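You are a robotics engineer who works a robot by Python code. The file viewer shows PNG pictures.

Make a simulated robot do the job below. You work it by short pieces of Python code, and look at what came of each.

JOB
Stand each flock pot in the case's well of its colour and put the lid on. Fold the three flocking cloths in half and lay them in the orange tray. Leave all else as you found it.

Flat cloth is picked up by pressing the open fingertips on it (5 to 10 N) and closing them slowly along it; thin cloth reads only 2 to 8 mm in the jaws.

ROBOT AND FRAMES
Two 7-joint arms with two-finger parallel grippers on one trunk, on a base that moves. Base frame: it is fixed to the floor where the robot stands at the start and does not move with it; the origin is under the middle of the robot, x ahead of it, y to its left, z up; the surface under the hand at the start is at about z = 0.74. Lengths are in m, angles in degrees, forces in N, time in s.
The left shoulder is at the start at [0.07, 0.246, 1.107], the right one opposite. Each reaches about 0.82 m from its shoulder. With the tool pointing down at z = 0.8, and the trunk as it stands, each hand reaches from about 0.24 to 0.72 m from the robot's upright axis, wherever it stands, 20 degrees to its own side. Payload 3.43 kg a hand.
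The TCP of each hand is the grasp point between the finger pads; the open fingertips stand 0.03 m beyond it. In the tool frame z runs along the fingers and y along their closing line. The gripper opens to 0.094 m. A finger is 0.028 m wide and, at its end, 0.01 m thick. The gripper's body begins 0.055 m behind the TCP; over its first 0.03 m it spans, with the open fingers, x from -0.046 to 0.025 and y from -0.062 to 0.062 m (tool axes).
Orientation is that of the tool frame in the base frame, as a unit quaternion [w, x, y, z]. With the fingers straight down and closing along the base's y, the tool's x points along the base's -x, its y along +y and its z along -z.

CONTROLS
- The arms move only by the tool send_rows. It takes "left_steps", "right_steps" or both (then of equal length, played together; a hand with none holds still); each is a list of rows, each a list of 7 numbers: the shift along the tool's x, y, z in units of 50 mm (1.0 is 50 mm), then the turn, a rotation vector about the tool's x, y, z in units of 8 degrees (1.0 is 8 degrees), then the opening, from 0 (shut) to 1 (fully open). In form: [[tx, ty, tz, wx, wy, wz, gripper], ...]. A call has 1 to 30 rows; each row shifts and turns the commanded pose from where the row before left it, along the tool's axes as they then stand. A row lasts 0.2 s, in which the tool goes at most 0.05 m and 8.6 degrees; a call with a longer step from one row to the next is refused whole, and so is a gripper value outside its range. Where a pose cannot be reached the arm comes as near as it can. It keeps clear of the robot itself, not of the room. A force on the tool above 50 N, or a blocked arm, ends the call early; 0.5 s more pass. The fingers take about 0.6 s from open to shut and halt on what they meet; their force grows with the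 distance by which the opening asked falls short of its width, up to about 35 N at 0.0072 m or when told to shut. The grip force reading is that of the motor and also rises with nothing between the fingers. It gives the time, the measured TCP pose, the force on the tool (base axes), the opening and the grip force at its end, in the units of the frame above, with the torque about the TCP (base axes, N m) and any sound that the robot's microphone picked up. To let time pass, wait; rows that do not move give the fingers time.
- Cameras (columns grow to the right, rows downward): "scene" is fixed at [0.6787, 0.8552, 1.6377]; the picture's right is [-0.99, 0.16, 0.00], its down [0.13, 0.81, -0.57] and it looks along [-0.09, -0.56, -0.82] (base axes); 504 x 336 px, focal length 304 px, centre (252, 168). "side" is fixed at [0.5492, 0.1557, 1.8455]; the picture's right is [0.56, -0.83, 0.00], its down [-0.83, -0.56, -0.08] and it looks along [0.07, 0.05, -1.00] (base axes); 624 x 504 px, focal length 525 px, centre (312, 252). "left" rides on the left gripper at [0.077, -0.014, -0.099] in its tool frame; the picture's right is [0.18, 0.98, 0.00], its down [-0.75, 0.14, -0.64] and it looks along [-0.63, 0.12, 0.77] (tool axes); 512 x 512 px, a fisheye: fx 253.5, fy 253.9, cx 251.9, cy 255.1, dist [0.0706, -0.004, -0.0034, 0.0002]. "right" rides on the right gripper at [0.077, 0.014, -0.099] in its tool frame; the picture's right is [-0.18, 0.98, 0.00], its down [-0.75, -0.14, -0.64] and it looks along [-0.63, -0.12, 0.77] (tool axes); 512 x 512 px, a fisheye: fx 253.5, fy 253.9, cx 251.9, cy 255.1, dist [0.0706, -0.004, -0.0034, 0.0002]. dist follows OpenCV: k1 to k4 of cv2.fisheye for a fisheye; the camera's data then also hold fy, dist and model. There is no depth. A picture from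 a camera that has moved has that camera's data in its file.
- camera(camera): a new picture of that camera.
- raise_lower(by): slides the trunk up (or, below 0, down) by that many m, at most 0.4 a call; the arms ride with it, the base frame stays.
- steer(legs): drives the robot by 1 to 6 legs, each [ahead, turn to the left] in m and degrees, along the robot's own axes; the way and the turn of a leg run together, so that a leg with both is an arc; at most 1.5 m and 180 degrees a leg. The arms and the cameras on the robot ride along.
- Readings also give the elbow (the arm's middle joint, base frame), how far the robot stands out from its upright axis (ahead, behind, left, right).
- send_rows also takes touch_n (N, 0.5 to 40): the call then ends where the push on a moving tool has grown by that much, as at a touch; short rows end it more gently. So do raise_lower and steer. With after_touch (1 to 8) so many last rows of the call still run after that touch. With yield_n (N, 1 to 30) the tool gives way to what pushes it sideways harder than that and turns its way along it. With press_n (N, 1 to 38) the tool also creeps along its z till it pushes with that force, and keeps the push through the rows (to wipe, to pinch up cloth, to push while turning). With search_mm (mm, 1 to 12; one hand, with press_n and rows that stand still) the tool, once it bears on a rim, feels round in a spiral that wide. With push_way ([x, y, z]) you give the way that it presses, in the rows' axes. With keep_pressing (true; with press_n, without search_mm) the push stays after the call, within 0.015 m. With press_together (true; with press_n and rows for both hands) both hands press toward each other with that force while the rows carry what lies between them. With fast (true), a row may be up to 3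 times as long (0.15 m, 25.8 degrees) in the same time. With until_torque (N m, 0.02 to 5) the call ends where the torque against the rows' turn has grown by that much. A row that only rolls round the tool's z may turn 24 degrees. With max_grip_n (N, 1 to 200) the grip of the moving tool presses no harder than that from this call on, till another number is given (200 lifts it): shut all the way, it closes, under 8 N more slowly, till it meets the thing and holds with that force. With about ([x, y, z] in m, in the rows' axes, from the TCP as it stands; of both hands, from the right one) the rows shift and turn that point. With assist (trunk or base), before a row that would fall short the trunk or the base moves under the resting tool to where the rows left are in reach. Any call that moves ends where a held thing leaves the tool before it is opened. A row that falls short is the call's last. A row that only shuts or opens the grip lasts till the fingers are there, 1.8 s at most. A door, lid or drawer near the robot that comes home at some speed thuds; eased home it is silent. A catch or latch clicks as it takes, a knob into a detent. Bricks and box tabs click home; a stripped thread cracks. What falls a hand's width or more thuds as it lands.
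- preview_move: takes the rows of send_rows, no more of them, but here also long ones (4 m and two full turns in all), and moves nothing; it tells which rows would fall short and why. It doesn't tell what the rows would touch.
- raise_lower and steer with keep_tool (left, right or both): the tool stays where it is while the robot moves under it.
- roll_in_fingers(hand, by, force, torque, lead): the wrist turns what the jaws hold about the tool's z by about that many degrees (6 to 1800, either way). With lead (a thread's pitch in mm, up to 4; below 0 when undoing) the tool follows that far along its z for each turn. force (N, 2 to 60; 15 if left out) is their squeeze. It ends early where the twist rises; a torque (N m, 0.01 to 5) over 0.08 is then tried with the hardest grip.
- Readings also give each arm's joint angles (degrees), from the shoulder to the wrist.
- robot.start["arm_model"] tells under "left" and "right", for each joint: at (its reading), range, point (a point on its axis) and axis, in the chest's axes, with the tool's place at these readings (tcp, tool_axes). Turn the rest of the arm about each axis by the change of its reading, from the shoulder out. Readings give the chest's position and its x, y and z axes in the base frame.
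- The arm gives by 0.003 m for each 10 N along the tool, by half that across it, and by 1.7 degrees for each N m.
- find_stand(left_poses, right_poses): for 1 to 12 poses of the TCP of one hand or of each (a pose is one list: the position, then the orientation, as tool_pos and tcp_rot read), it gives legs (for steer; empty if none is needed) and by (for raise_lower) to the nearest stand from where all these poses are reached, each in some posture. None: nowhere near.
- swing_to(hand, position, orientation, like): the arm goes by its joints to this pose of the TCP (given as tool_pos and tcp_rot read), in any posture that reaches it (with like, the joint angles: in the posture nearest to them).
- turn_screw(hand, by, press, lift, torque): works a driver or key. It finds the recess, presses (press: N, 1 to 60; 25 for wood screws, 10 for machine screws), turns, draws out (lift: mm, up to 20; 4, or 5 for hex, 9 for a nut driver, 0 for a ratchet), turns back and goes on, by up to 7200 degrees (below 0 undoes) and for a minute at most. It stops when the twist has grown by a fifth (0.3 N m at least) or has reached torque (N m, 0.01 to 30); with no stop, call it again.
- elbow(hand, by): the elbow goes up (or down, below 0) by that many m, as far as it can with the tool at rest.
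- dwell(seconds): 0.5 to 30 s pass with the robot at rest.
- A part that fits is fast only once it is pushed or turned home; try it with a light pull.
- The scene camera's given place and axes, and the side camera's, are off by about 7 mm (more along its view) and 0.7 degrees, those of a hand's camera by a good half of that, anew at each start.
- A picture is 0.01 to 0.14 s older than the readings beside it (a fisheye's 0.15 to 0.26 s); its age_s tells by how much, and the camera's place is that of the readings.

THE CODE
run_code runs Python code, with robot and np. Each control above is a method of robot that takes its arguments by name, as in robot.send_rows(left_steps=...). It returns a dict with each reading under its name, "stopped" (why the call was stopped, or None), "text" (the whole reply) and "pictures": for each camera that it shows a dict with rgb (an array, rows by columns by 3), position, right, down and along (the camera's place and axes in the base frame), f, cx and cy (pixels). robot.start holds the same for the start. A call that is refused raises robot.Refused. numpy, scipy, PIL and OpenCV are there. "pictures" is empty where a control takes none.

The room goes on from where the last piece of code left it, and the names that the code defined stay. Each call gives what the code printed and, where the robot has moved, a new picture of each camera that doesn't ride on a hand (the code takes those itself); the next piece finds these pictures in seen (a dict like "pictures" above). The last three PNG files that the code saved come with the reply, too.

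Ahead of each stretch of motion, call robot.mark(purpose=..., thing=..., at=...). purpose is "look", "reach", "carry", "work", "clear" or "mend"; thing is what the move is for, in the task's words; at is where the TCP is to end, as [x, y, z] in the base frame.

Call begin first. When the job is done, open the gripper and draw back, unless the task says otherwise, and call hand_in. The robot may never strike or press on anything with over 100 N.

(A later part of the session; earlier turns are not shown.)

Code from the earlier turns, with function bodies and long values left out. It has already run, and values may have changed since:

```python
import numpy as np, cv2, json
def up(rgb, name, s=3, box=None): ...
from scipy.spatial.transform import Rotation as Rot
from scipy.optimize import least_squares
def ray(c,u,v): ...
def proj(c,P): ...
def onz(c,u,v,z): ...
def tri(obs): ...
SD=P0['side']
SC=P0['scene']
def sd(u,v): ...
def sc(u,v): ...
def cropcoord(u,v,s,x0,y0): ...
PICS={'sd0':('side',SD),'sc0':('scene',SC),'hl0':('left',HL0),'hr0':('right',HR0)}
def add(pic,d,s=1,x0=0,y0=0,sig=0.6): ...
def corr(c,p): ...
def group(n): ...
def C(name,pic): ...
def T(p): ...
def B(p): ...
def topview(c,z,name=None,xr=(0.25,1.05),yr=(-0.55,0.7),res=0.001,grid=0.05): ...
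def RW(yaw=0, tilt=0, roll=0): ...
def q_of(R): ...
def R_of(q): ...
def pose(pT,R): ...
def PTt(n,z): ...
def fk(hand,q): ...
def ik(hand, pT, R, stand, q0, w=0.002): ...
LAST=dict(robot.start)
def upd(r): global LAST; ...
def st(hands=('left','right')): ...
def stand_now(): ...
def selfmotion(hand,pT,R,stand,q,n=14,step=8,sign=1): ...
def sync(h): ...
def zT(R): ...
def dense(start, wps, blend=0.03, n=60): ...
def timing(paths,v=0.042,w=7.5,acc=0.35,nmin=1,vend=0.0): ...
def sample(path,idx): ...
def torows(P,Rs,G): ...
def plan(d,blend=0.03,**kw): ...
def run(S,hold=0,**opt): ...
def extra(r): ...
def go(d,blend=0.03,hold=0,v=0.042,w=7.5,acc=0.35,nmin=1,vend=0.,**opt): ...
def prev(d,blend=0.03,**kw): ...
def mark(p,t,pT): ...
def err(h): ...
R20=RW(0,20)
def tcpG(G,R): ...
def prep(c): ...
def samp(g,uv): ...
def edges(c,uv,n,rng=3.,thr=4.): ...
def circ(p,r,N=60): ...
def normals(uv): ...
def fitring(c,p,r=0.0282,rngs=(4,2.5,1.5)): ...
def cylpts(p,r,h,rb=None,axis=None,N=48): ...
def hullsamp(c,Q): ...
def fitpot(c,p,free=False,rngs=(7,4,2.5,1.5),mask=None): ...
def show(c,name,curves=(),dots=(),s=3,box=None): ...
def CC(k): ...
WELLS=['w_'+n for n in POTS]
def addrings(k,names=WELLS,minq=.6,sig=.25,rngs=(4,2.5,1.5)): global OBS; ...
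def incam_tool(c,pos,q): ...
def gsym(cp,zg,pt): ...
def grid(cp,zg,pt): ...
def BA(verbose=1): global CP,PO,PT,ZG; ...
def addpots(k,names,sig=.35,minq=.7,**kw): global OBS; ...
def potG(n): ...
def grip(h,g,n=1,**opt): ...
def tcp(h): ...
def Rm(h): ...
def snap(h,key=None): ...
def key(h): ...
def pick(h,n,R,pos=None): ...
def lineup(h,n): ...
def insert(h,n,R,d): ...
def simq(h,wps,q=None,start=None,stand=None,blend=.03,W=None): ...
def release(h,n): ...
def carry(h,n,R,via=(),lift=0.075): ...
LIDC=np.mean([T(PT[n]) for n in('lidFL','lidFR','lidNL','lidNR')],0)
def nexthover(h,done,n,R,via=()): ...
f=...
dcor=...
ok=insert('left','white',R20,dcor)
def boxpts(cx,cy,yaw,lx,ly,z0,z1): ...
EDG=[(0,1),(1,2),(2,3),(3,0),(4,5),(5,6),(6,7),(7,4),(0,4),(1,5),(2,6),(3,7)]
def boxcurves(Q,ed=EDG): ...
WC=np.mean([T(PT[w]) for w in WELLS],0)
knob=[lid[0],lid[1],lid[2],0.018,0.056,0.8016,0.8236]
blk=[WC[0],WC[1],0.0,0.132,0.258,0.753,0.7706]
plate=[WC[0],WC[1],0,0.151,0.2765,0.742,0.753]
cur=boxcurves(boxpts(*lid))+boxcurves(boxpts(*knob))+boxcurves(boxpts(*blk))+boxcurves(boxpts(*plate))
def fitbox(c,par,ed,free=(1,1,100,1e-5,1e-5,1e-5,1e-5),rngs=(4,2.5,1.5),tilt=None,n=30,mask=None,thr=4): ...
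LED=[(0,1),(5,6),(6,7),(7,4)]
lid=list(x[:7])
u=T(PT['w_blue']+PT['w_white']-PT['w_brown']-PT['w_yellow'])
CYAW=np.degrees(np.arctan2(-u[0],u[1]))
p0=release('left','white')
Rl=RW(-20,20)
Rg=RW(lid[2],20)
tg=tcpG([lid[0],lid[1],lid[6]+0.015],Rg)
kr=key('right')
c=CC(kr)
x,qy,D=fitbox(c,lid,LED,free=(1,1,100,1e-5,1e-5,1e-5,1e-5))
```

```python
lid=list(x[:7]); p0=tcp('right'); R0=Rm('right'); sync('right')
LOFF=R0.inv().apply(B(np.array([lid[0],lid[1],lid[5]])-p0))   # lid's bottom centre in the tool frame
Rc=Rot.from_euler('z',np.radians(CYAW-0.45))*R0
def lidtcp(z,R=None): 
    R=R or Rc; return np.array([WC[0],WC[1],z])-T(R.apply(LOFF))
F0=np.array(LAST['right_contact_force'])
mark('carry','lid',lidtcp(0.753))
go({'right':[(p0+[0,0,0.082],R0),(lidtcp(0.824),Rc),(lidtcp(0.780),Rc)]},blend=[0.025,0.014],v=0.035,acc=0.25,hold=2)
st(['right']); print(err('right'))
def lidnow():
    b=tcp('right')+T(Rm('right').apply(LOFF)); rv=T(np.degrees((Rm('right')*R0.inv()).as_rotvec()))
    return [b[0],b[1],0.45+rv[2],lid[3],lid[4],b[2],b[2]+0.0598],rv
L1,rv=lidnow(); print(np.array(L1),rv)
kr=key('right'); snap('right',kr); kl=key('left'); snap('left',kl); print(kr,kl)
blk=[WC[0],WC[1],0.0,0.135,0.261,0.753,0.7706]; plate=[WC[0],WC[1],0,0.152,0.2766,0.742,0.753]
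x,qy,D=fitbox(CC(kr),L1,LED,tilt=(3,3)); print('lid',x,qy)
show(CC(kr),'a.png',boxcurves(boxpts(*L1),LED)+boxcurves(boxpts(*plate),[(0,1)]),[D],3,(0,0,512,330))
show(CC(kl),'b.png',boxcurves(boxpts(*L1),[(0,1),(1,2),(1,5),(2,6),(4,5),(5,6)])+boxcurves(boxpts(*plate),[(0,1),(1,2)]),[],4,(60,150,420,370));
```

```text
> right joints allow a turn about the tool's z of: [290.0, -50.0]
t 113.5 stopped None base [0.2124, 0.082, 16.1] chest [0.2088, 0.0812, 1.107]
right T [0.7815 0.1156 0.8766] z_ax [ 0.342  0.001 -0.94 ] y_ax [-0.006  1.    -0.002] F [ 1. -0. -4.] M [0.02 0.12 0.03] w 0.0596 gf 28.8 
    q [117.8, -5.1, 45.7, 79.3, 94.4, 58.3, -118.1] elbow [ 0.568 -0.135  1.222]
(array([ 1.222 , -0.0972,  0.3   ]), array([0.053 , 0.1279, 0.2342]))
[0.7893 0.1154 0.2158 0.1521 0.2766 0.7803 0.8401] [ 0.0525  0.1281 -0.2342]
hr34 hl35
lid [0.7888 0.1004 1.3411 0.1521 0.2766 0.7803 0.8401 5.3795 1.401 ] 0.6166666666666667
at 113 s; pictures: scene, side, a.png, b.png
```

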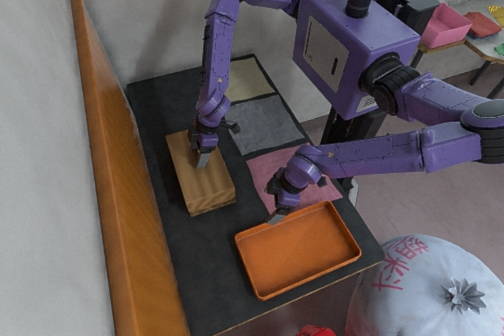

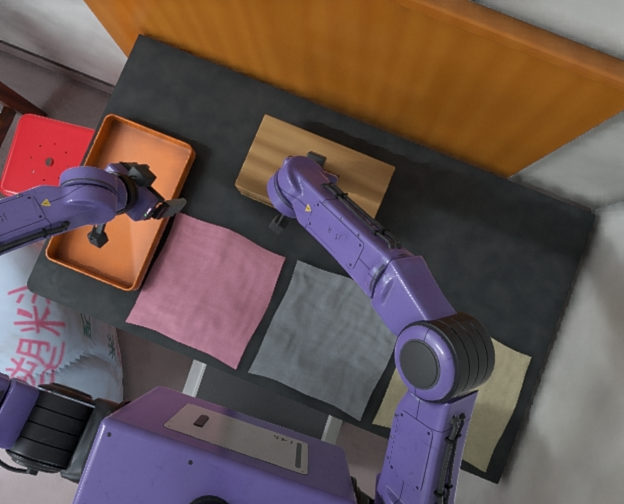

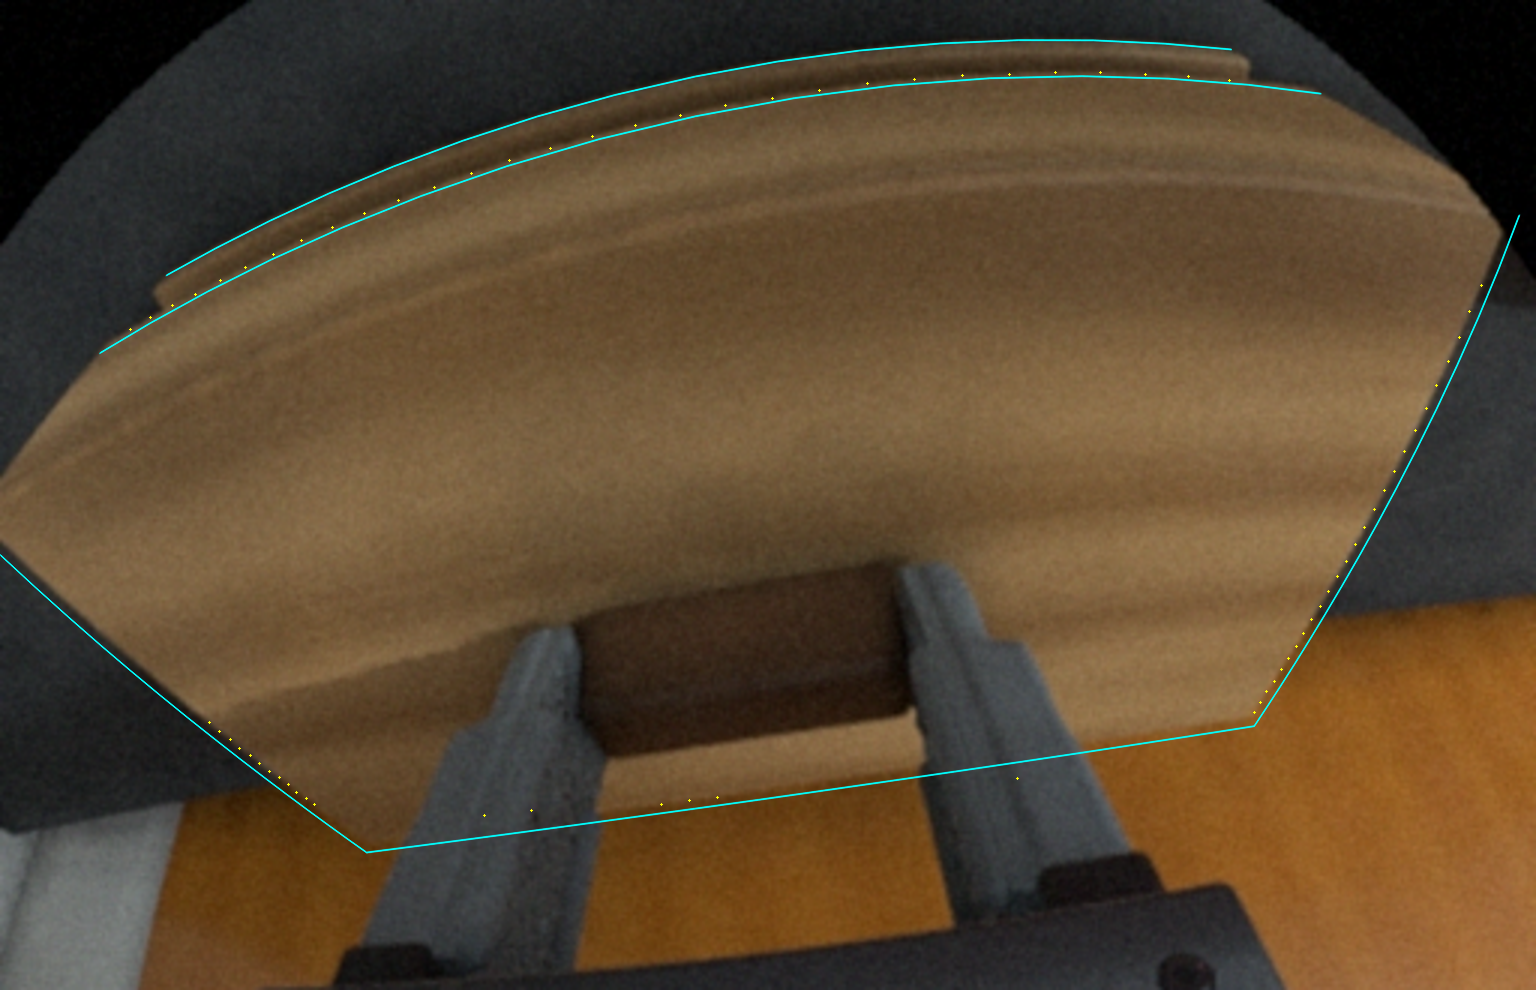

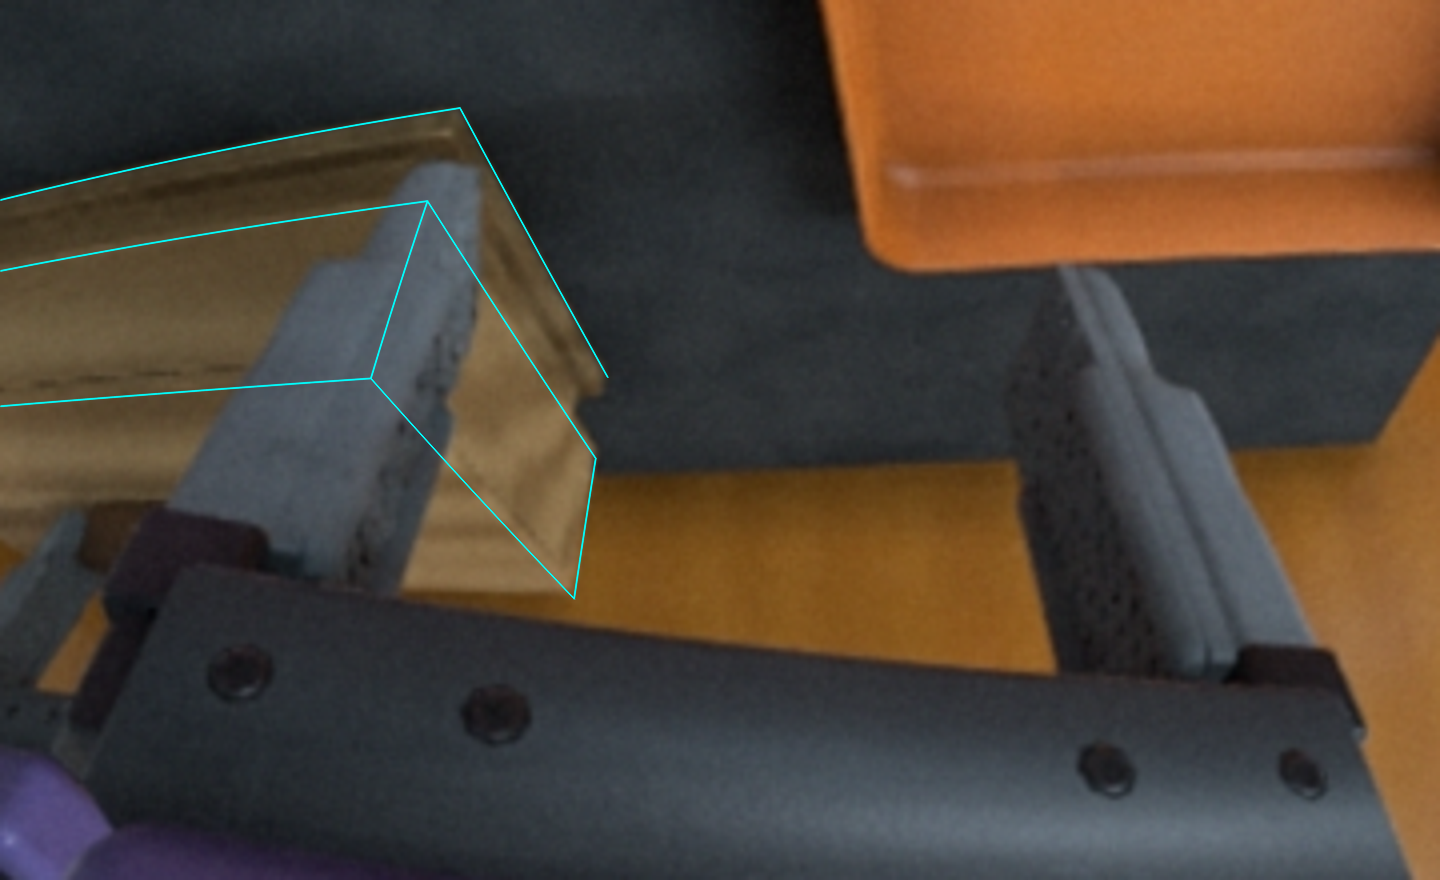

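```python
def fitlid(cams,par,eds,rngs=(4,2.5,1.5),n=30):
    x0=np.zeros(6); x=x0.copy(); t=np.linspace(.06,.94,n)[:,None]; Q0=boxpts(*par); o=Q0[:4].mean(0)
    def Qf(x): return o+B(x[:3])+Rot.from_rotvec(B(np.radians(x[3:]))).apply(Q0-o)
    def P(x,dt=0):
        Q=Qf(x); return [proj(c,np.vstack([Q[a]+(t+dt)*(Q[b]-Q[a]) for a,b in ed])) for c,ed in zip(cams,eds)]
    x[2]=-0.003
    for rng in rngs:
        U=P(x); U2=P(x,.005); NN=[];E=[];OK=[]
        for c,uv,u2 in zip(cams,U,U2):
            tg=u2-uv; tg/=np.linalg.norm(tg,axis=1)[:,None]; nn=np.stack([tg[:,1],-tg[:,0]],1); e,ok=edges(c,uv,nn,rng); NN.append(nn);E.append(e);OK.append(ok)
        nn=np.vstack(NN);e=np.vstack(E);ok=np.concatenate(OK)
        s=least_squares(lambda y:np.r_[((np.vstack(P(y))-e)*nn).sum(1)[ok],y[:3]/.004,y[3:]/np.array([.3,1.5,.5])],x,loss='cauchy',f_scale=rng/4,x_scale=[.001]*3+[.3]*3); x=s.x
    return x,(np.abs(s.fun[:-6])<.8).sum()/len(e),Qf(x)
for cams,eds in (([CC(kr)],[LED]),([CC(kr),CC(kl),C('side',seen['side']),C('scene',seen['scene'])],[LED,[(0,1),(1,2),(2,6),(6,7)],[(5,6),(6,7),(7,4)],[(6,7),(7,4),(4,5),(1,2)]])):
    x,qy,Q=fitlid(cams,L1,eds,rngs=(2.5,2,1.5)); print((x[:3]*1000).round(1),x[3:].round(2),qy,T(Q[:4].mean(0)))
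x2,qy,D=fitbox(CC(kr),plate,[(0,1),(0,4),(1,5)],rngs=(2,1.5)); print('plate',x2,qy)
x2,qy,D=fitbox(CC('hr12'),plate,[(0,1),(0,4),(1,5)],rngs=(2,1.5)); print('plate earlier',x2,qy)
x2,qy,D=fitbox(CC(kl),plate,[(0,1),(1,2)],rngs=(2,1.5)); print('plate L',x2,qy)
show(CC(kr),'a.png',boxcurves(Q,LED),[],3,(0,0,512,330))
show(CC(kl),'b.png',boxcurves(Q,[(0,1),(1,2),(1,5),(2,6),(4,5),(5,6)]),[],4,(0,150,360,370));
```

```text
[-0.4  0.2 -2.7] [-0.02  0.24 -0.07] 0.8916666666666667 [0.7889 0.1156 0.7776]
[-0.4  0.1 -2.7] [-0.02  0.16 -0.06] 0.7977777777777778 [0.7889 0.1156 0.7776]
plate [ 0.7887  0.1129  0.2311  0.152   0.2766  0.742   0.753   0.     -0.    ] 0.7777777777777778
plate earlier [ 0.7883  0.1139  0.4515  0.152   0.2766  0.742   0.753   0.     -0.    ] 0.7444444444444445
plate L [ 0.7877  0.1149 -0.1181  0.152   0.2766  0.742   0.753  -0.     -0.    ] 1.0
at 113 s; pictures: a.png, b.png
```

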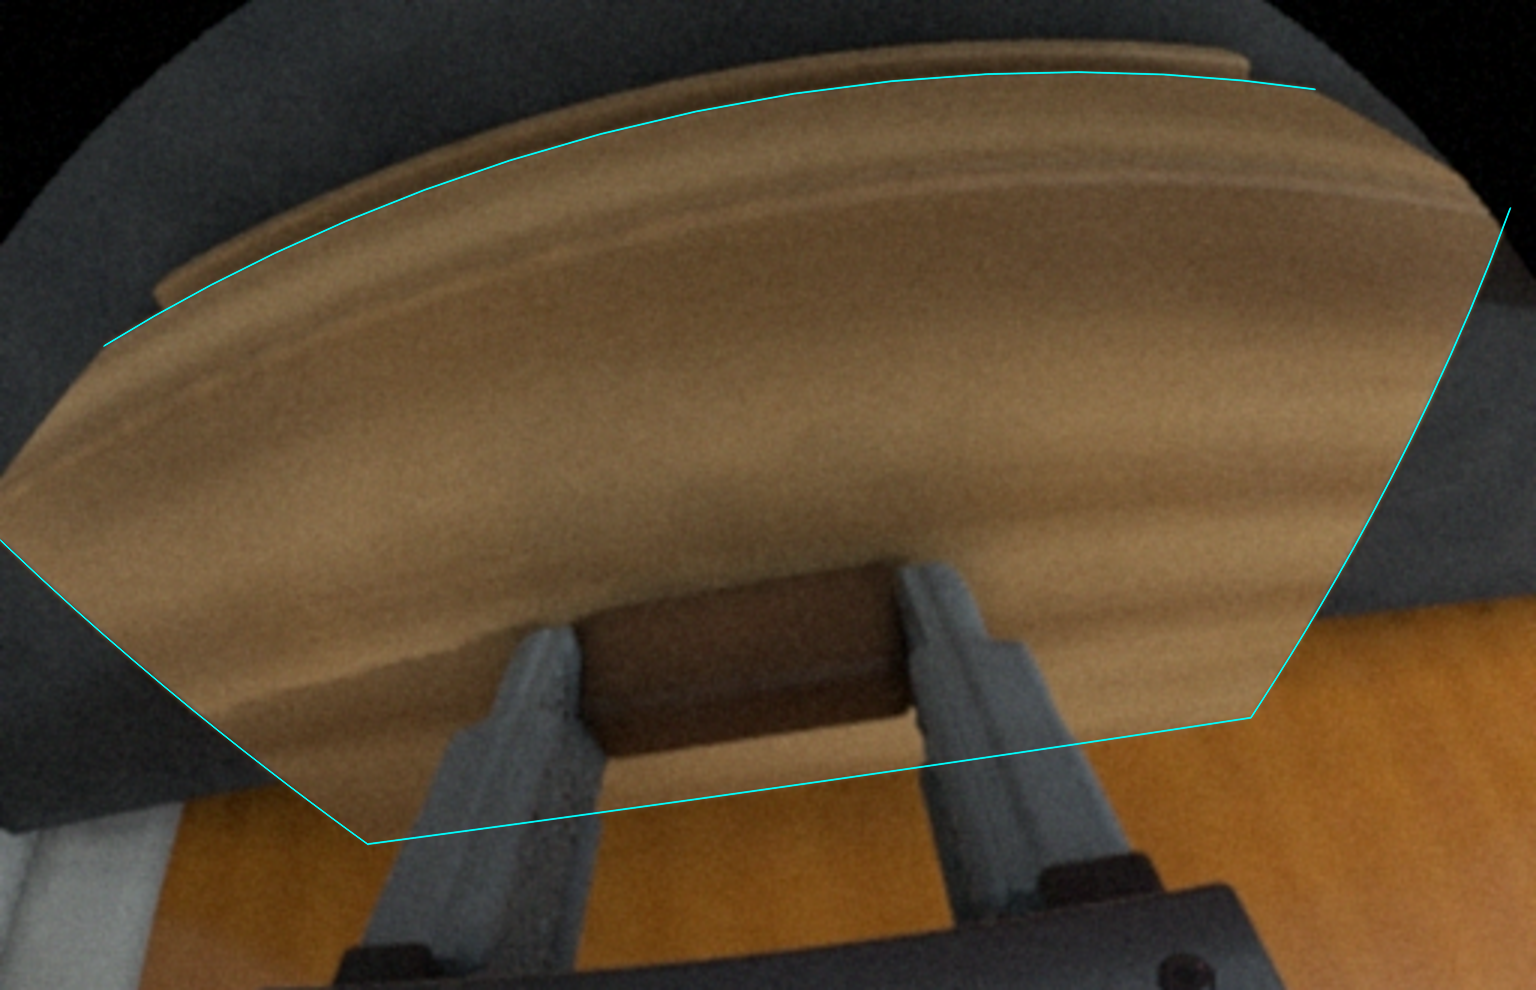

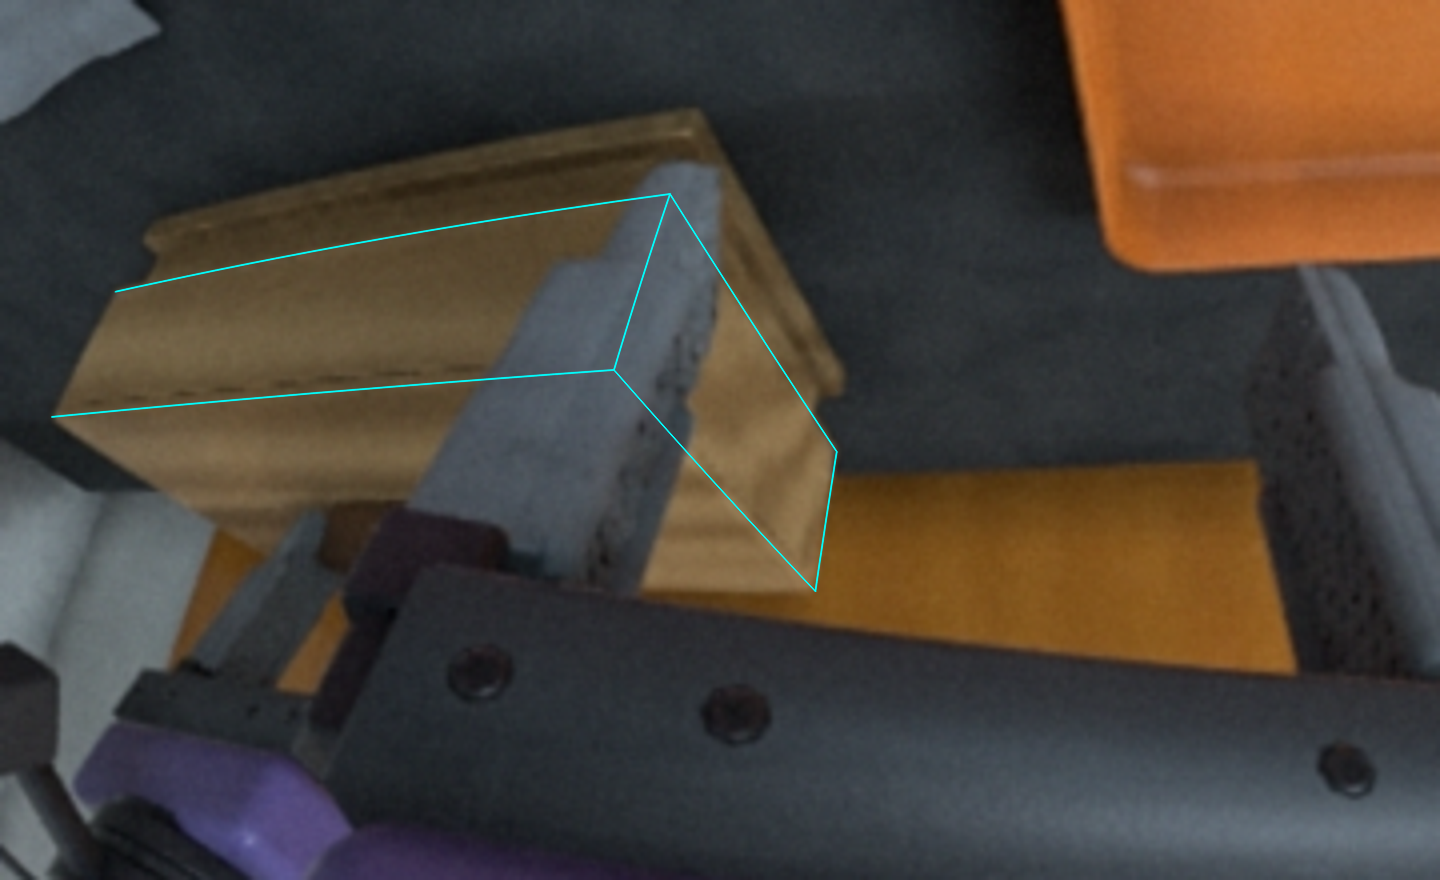

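```python
sync('right'); p1=tcp('right'); d=np.array([-.0006,-.0004,0]); Rn=Rot.from_euler('z',np.radians(-0.1))*Rm('right')
mark('carry','lid',p1+d-[0,0,0.025])
go({'right':[(p1+d-[0,0,0.004],Rn),(p1+d-[0,0,0.030],)]},blend=0.001,v=0.004,acc=1,touch_n=7)
st(['right']); print('down',p1[2]-tcp('right')[2])
kr=key('right'); snap('right',kr); kl=key('left'); snap('left',kl); print(kr,kl)
L2=[WC[0],WC[1],0,lid[3],lid[4],0.753+0.003,0.753+0.003+0.0598]
x,qy,Q=fitlid([CC(kr),CC(kl)],L2,[LED[1:],[(2,6),(6,7),(7,4),(0,4)]],rngs=(3,2,1.5)); print((x[:3]*1000).round(1),x[3:].round(2),qy,T(Q[:4].mean(0)))
show(CC(kr),'a.png',[],[],3,(0,0,512,330))
show(CC(kl),'b.png',[],[],4,(0,150,360,370));
```

```text
STOPPED stopped in row 9 (right hand): the force on the tool changed by as much as was asked; the commanded pose now lies on the row's line, as far along as the tool got
  > right joints allow a turn about the tool's z of: [290.0, -50.0]
  > stopped in row 9 (right hand): the force on the tool changed by as much as was asked; the commanded pose now lies on the row's line, as far along as the tool got
t 116.0 stopped stopped in row 9 (right hand): the force on the tool changed by as much as was asked; the commanded pose now lies on the row's line, as far along as the tool got base [0.2124, 0.082, 16.1] chest [0.2085, 0.0811, 1.1069]
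right T [0.7803 0.1157 0.8528] z_ax [ 0.342 -0.003 -0.94 ] y_ax [ 0.002  1.    -0.002] F [-0.5 -1.1 -3. ] M [ 0.12 -0.14  0.05] w 0.0596 gf 28.7 
    q [115.1, -6.1, 44.6, 78.5, 92.7, 56.6, -115.3] elbow [ 0.571 -0.131  1.209]
down 0.023800000000000043
hr36 hl37
[-0.4 -0.4 -2. ] [ 0.13  0.19 -0.21] 0.8142857142857143 [0.7878 0.115  0.754 ]
at 116 s; pictures: scene, side, a.png, b.png
```

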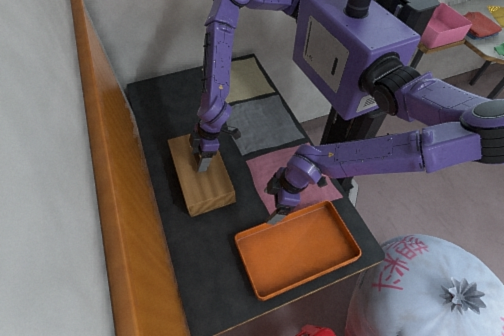

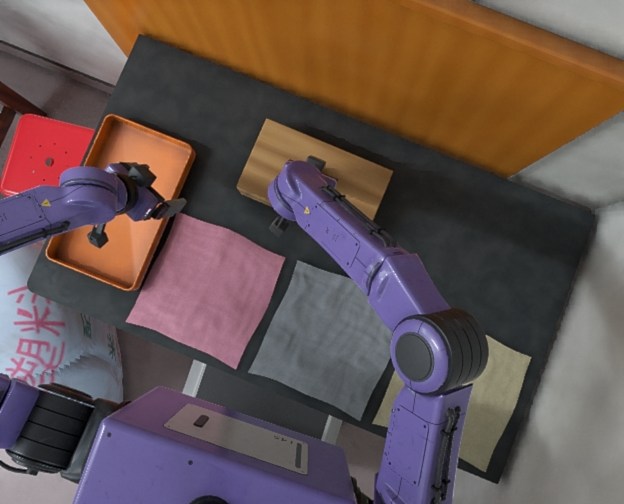

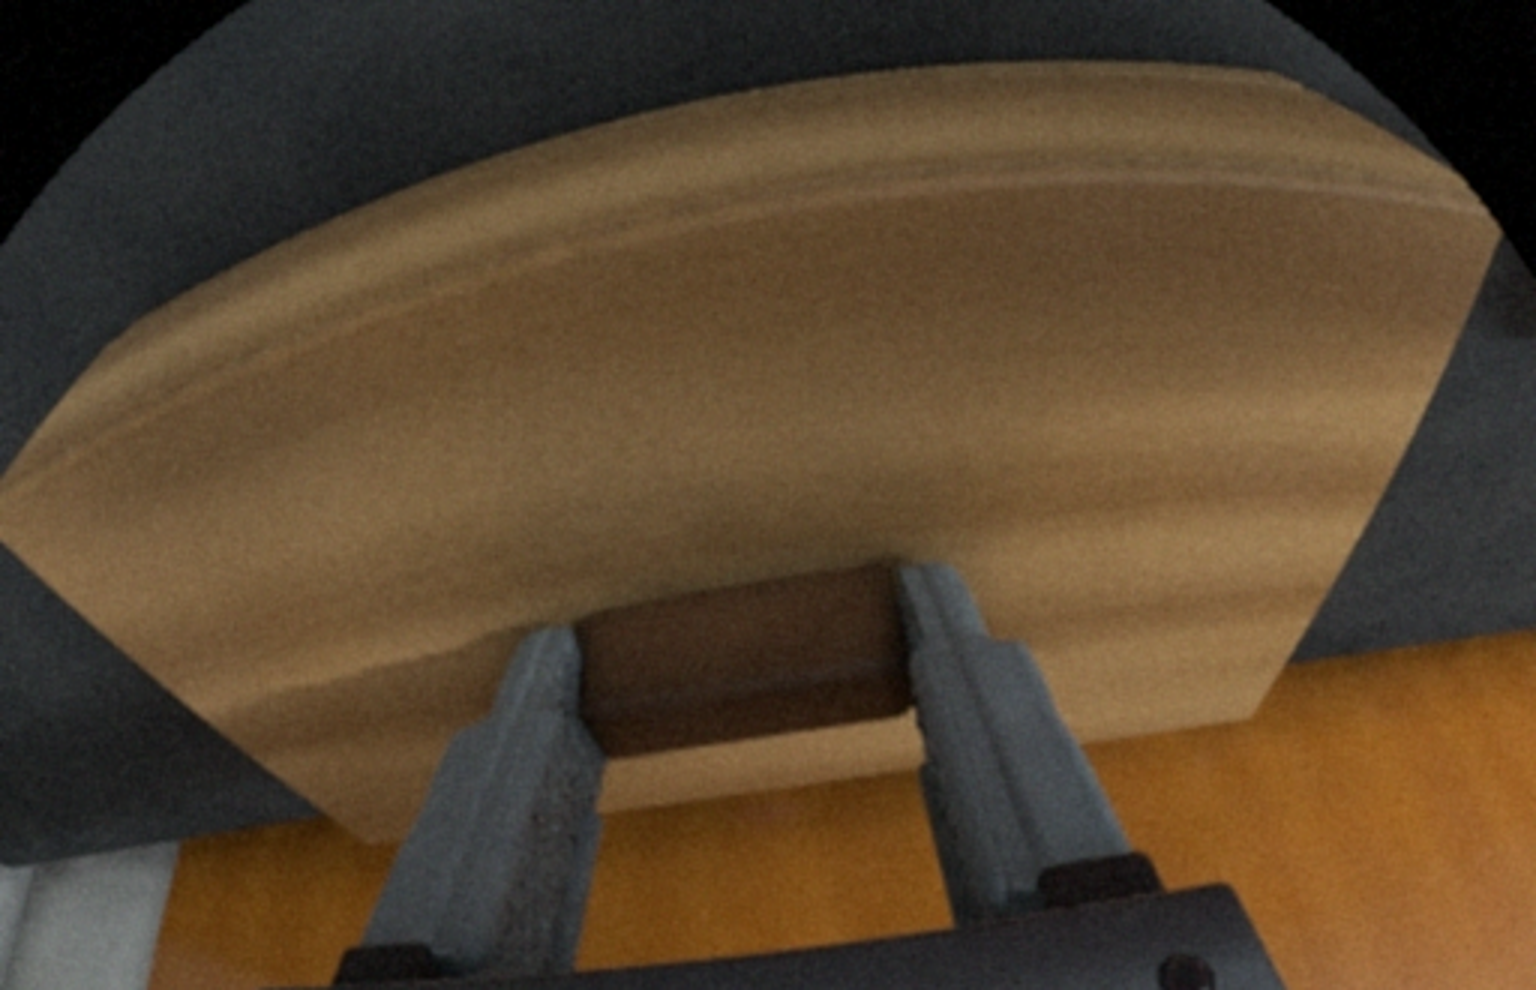

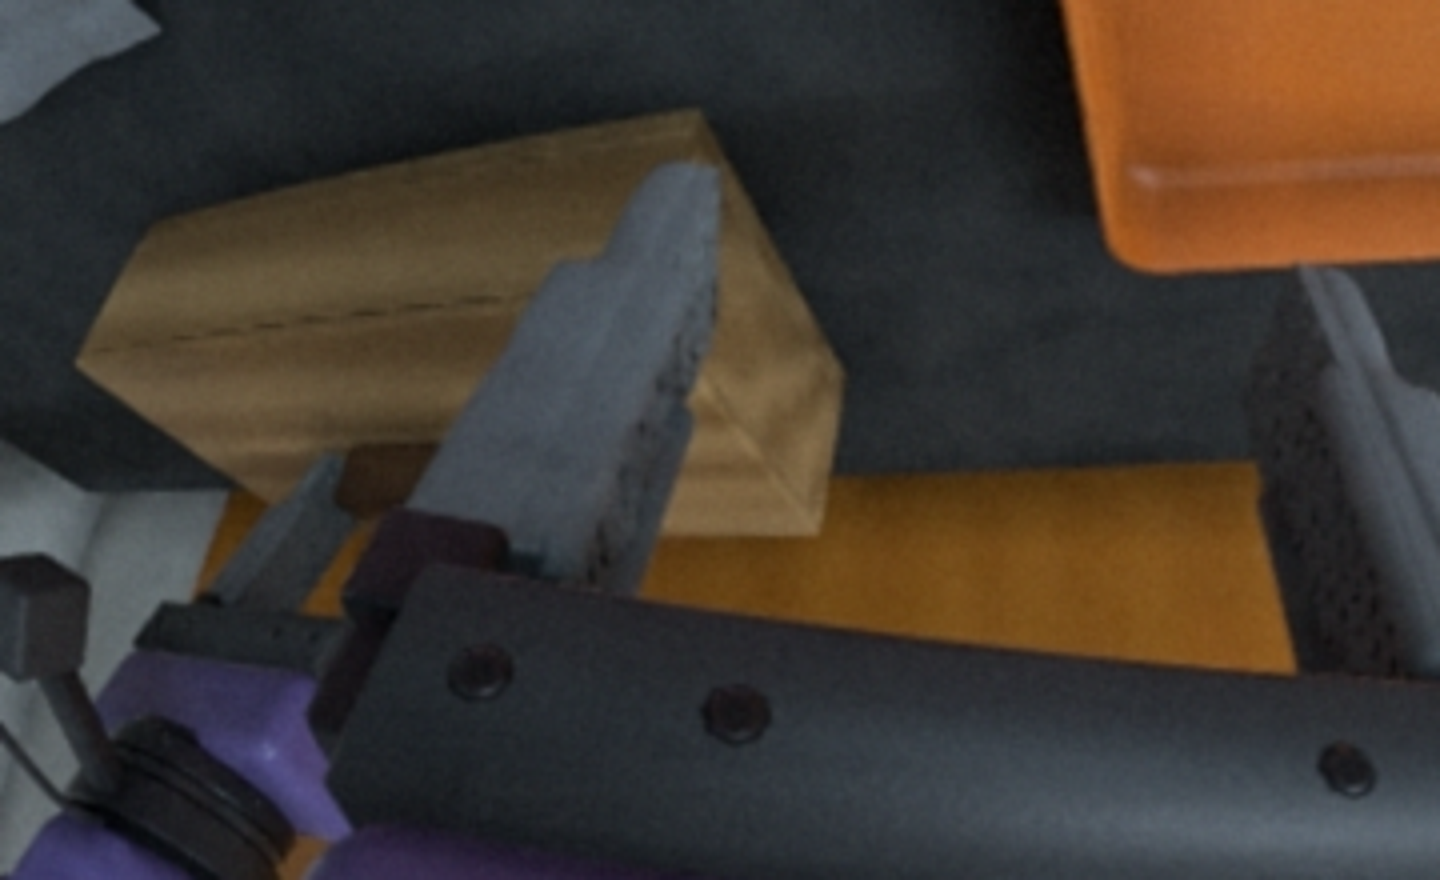

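```python
sync('right'); p1=tcp('right')
mark('work','lid',p1-[0,0,0.003])
go({'right':[(p1-[0,0,0.008],)]},v=0.003,acc=1,touch_n=18); print('pressed down mm',(p1[2]-tcp('right')[2])*1000, T(LAST['right_contact_force']))
sync('right'); p1=tcp('right')
mark('clear','lid',[0.72,0.10,0.95])
grip('right',0.8)
go({'right':[(p1+[-0.008,0,0.055],R20,0.8),([0.72,0.10,0.95],RW(0,10),0.6)]},blend=0.03,hold=2); st()
kr=key('right'); snap('right',kr); kl=key('left'); snap('left',kl); print(kr,kl)
L2=[WC[0],WC[1],0,lid[3],lid[4],0.754+0.003,0.754+0.003+0.0598]
x,qy,Q=fitlid([CC(kr),CC(kl)],L2,[[(5,6),(7,4),(0,4),(1,5)],[(2,6),(6,7),(7,4),(0,4)]],rngs=(3,2,1.5)); print((x[:3]*1000).round(1),x[3:].round(2),qy,T(Q[:4].mean(0)))
S=C('side',SD); Sc=C('scene',SC)
print('sack letter',tri([(S,*sd(85,790)[1:]),(Sc,*cropcoord(1200,797,3,0,0))]))
show(CC(kr),'a.png',[],[],2.5,(0,0,512,360))
show(CC('hl1'),'b.png',[],[],4,(200,20,470,320)); show(S,'c.png',[],[],6,(30,100,215,300));
```

```text
> right joints allow a turn about the tool's z of: [290.0, -50.0]
pressed down mm 0.19999999999997797 [ 0.9423  0.6261 12.7   ]
  > right joints allow a turn about the tool's z of: [290.0, -50.0]
  > right joints allow a turn about the tool's z of: [260.0, -40.0]
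t 120.3 stopped None base [0.2125, 0.082, 16.1] chest [0.2085, 0.0812, 1.107]
left T [0.64   0.3706 0.8992] z_ax [ 0.321 -0.117 -0.94 ] y_ax [0.342 0.94  0.   ] F [-0.9  1.   0.4] M [-0.17 -0.09  0.  ] w 0.0846 gf 0.2 
    q [162.5, 58.2, 2.8, 128.8, -70.9, -46.3, 33.5] elbow [0.327 0.539 1.245]
right T [0.72   0.0993 0.9423] z_ax [ 0.172 -0.001 -0.985] y_ax [ 0.002  1.    -0.001] F [ 1.  -0.8 -0.9] M [0.13 0.12 0.01] w 0.0564 gf 0.0 
    q [126.1, 3.6, 53.3, 90.1, 101.2, 70.2, -125.9] elbow [ 0.553 -0.178  1.264]
hr38 hl39
[ 0.5 -0.4 -3.7] [-0.15 -0.04 -0.29] 0.9083333333333333 [0.7888 0.115  0.7533]
sack letter (array([0.1479, 0.6506, 0.6208]), [0.0074, 0.0074])
at 120 s; pictures: scene, side, a.png, b.png, c.png
```

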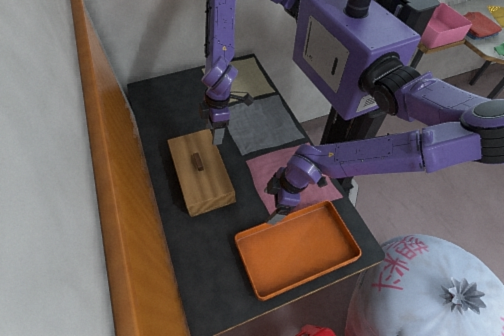

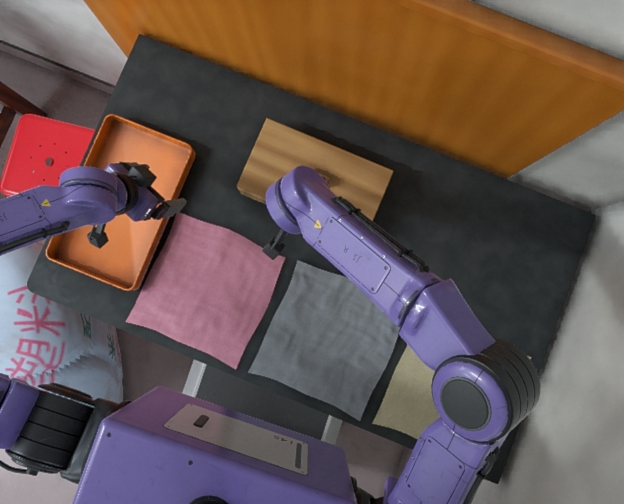

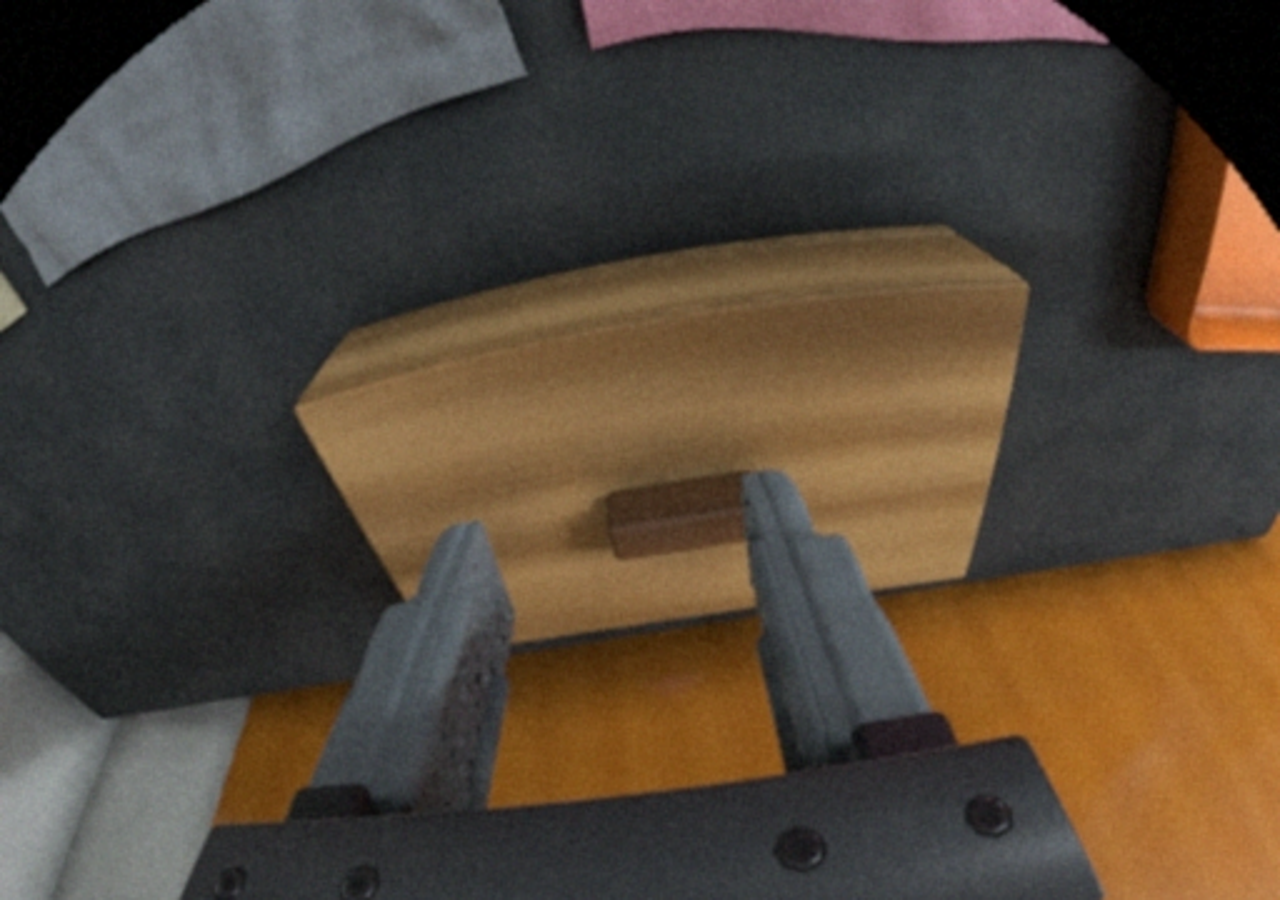

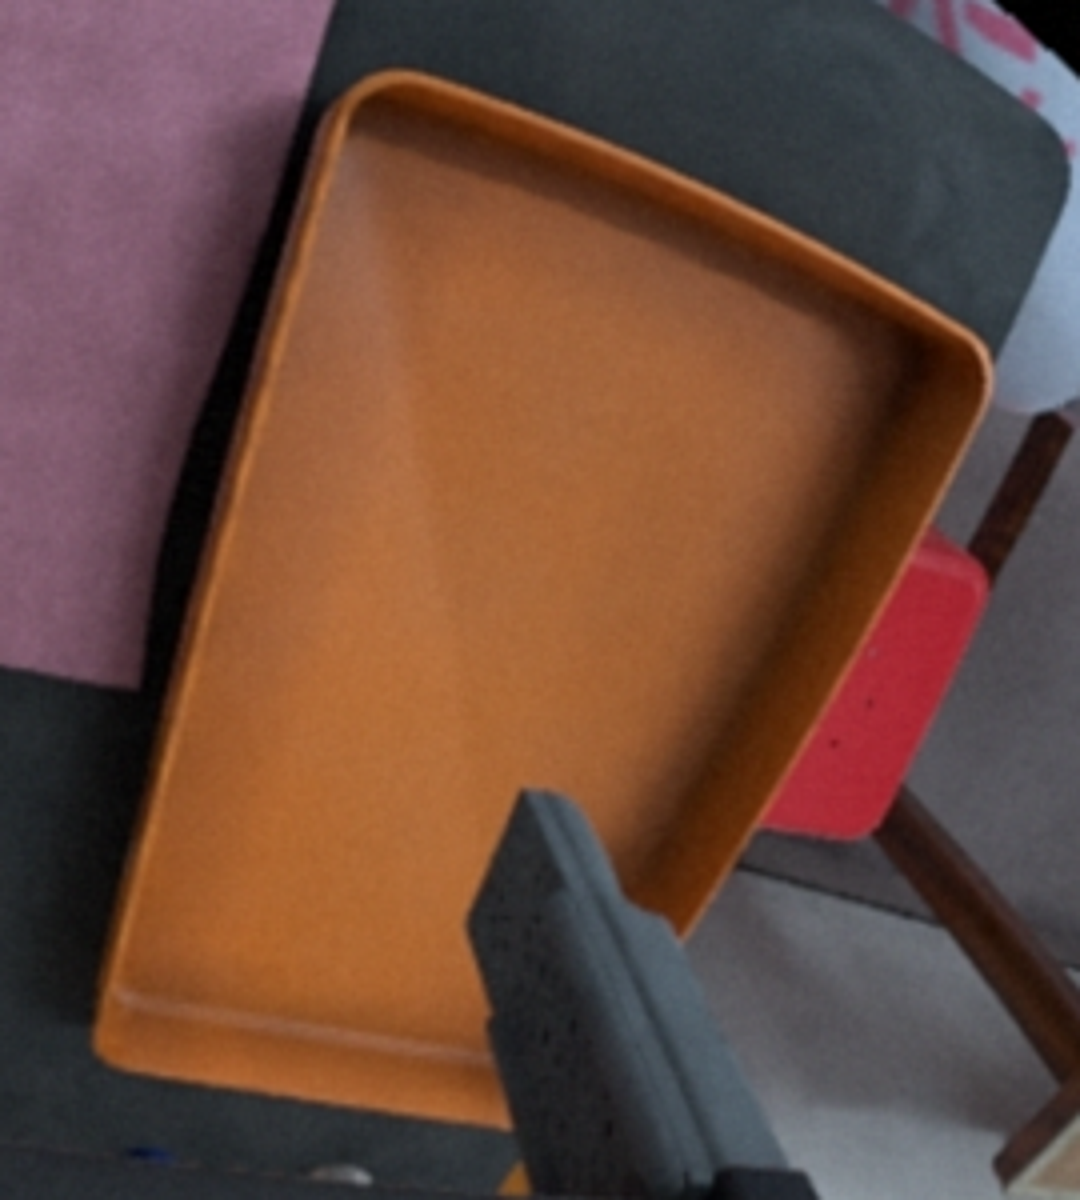

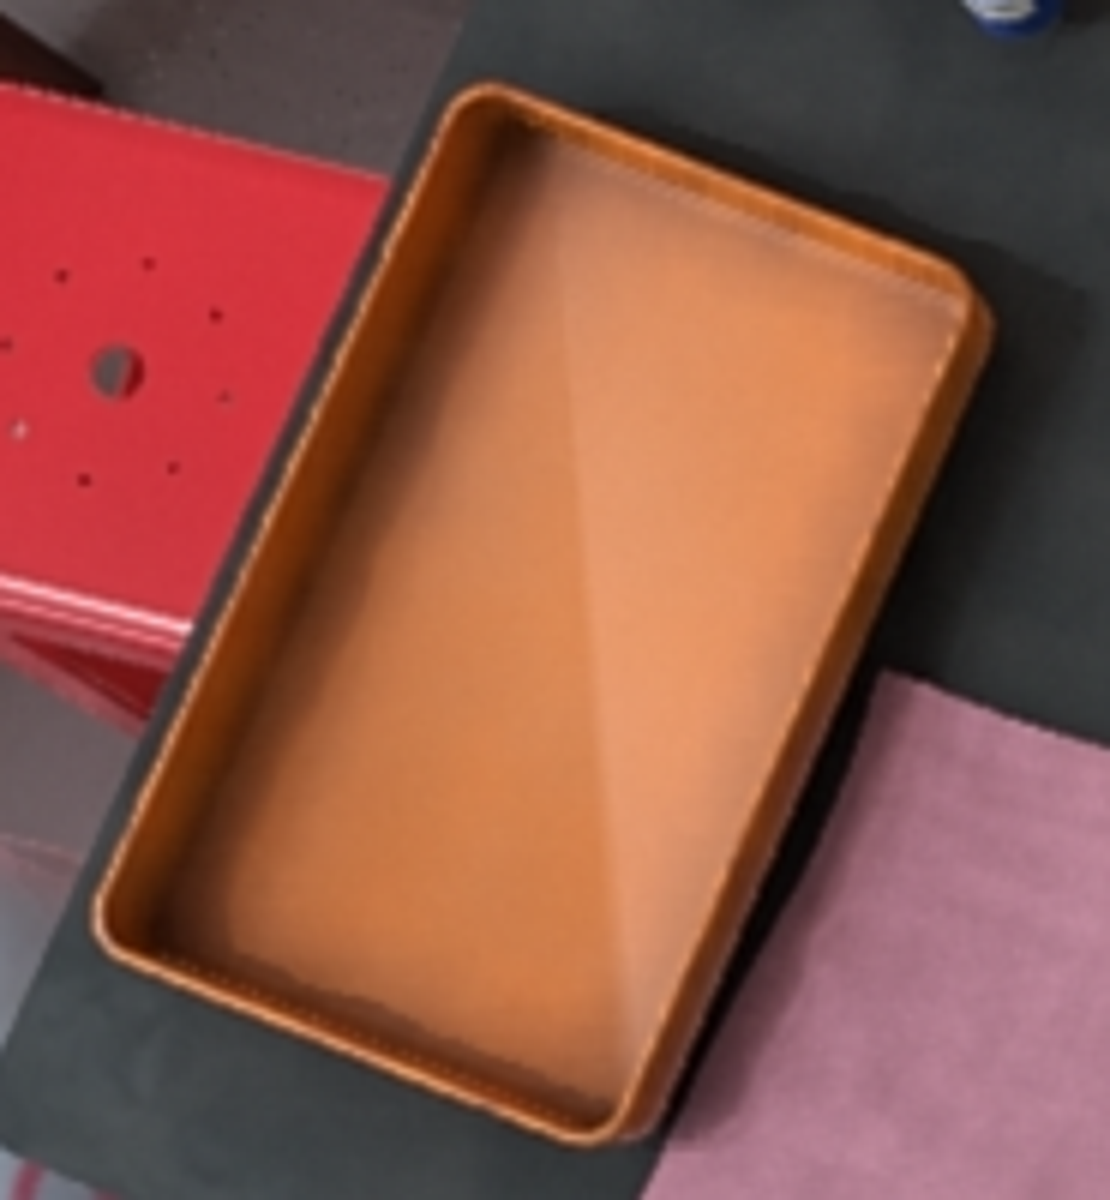

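```python
def fitmulti(cams,eds,par,sg,rngs=(5,3,2,1.5),n=24):
    x0=np.array(par,float); x=x0.copy(); t=np.linspace(.12,.88,n)[:,None]
    def P(x,dt=0):
        Q=boxpts(*x); return [proj(c,np.vstack([Q[a]+(t+dt)*(Q[b]-Q[a]) for a,b in ed])) for c,ed in zip(cams,eds)]
    for rng in rngs:
        U=P(x); U2=P(x,.005); NN=[];E=[];OK=[]
        for c,uv,u2 in zip(cams,U,U2):
            tg=u2-uv; tg/=np.linalg.norm(tg,axis=1)[:,None]; nn=np.stack([tg[:,1],-tg[:,0]],1); e,ok=edges(c,uv,nn,rng,thr=8); NN.append(nn);E.append(e);OK.append(ok)
        nn=np.vstack(NN);e=np.vstack(E);ok=np.concatenate(OK)
        s=least_squares(lambda y:np.r_[((np.vstack(P(y))-e)*nn).sum(1)[ok],(y-x0)/np.array(sg)],x,loss='cauchy',f_scale=rng/4,x_scale=[.001,.001,.3,.001,.001,.001,.001]); x=s.x
    return x,(np.abs(s.fun[:-7])<.8).sum()/len(e)
tray,qy=fitmulti([S,Sc,CC('hl1'),CC('hl0')],[[(4,5),(5,6),(6,7),(3,0)],[(4,5),(6,7),(7,4)],[(4,5),(5,6),(6,7)],[(0,1),(5,6)]],[0.596,0.473,0.8,0.325,0.2,0.742,0.782],[1,1,100,1,1,.001,1])
print('tray',tray,qy)
show(CC('hl1'),'b.png',boxcurves(boxpts(*tray)),[],3,(200,20,470,320))
# cloth outlines
CL={}
def clothfit(c,name,z=0.745):
    cs=[T(PT[name+k]) for k in('NR','NL','FL','FR')]; t=np.linspace(.04,.96,24)[:,None]; out=[]
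    for i in range(4):
        a,b=cs[i],cs[(i+1)%4]; P=a+t*(b-a); P[:,2]=z; uv=proj(c,B(P)); tg=np.gradient(uv,axis=0); tg/=np.linalg.norm(tg,axis=1)[:,None]
        e,ok=edges(c,uv,np.stack([tg[:,1],-tg[:,0]],1),5,thr=8); out.append(np.array([T(onz(c,*u,z)) for u in e[ok]]))
    return out
cur=C('side',robot.camera(camera='side')['pictures']['side'])
for nm in('pink','grey','tan'):
    cs=np.array([T(PT[nm+k]) for k in('NR','NL','FL','FR')]); CL[nm]=cs; print(nm,cs[:,:2].round(4).tolist(),'centre',cs.mean(0))
    o=clothfit(Sc,nm); print('   edge means near X,left Y,far X,right Y',[round(float(np.median(e[:,i%2])),4) for i,e in enumerate(o)])
c=CC('hr13'); print('table right edge',[T(onz(c,*cropcoord(*u,3,0,0),0.742)) for u in((5,637),(430,752),(620,798),(925,868))])
c=CC('hr32'); print('wall corner ray'); 
print(tri([(CC('hr20'),*cropcoord(281,742,3,0,0)),(CC('hr38'),*cropcoord(113,720,2.5,0,0))]))
for k,u,s_ in(('hr20',(281,742),3),('hr20',(225,1040),3),('hr38',(113,720),2.5),('hr38',(5,885),2.5),('hr34',(36,835),3)):
    o,d=ray(CC(k),*cropcoord(*u,s_,0,0)); o=T(o);d=T(d); print(k,o[:2],d[:2]/d[0],[(o+d*(X-o[0])/d[0])[1].round(3) for X in(0.98,1.0,1.02)])
```

```text
tray [0.5973 0.4677 1.0102 0.3266 0.1955 0.7495 0.7795] 0.8645833333333334
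pink [[0.3723, 0.1164], [0.3731, 0.3664], [0.6239, 0.361], [0.624, 0.1129]] centre [0.4983 0.2392 0.7447]
   edge means near X,left Y,far X,right Y [0.3783, 0.3574, 0.6283, 0.1105]
grey [[0.3753, -0.1606], [0.3768, 0.0904], [0.6288, 0.088], [0.6282, -0.1629]] centre [ 0.5023 -0.0363  0.746 ]
   edge means near X,left Y,far X,right Y [0.3643, 0.1084, 0.631, -0.1854]
tan [[0.379, -0.4339], [0.3799, -0.1831], [0.6318, -0.1869], [0.631, -0.4376]] centre [ 0.5054 -0.3104  0.7449]
   edge means near X,left Y,far X,right Y [0.3853, -0.1855, 0.6353, -0.4379]
table right edge [array([ 0.4664, -0.4659,  0.742 ]), array([ 0.6414, -0.4636,  0.742 ]), array([ 0.7266, -0.4614,  0.742 ]), array([ 0.9168, -0.4573,  0.742 ])]
wall corner ray
(array([ 1.0411, -0.2543,  0.7364]), [0.0008, 0.0008])
hr20 [ 0.7195 -0.1728] [ 1.     -1.1236] [np.float64(-0.465), np.float64(-0.488), np.float64(-0.51)]
hr20 [ 0.7195 -0.1728] [ 1.     -1.0987] [np.float64(-0.459), np.float64(-0.481), np.float64(-0.503)]
hr38 [0.6295 0.1152] [ 1.     -1.6759] [np.float64(-0.472), np.float64(-0.506), np.float64(-0.539)]
hr38 [0.6295 0.1152] [ 1.     -1.9006] [np.float64(-0.551), np.float64(-0.589), np.float64(-0.627)]
hr34 [0.6781 0.1309] [ 1.     -1.9468] [np.float64(-0.457), np.float64(-0.496), np.float64(-0.535)]
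at 120 s; pictures: b.png
```

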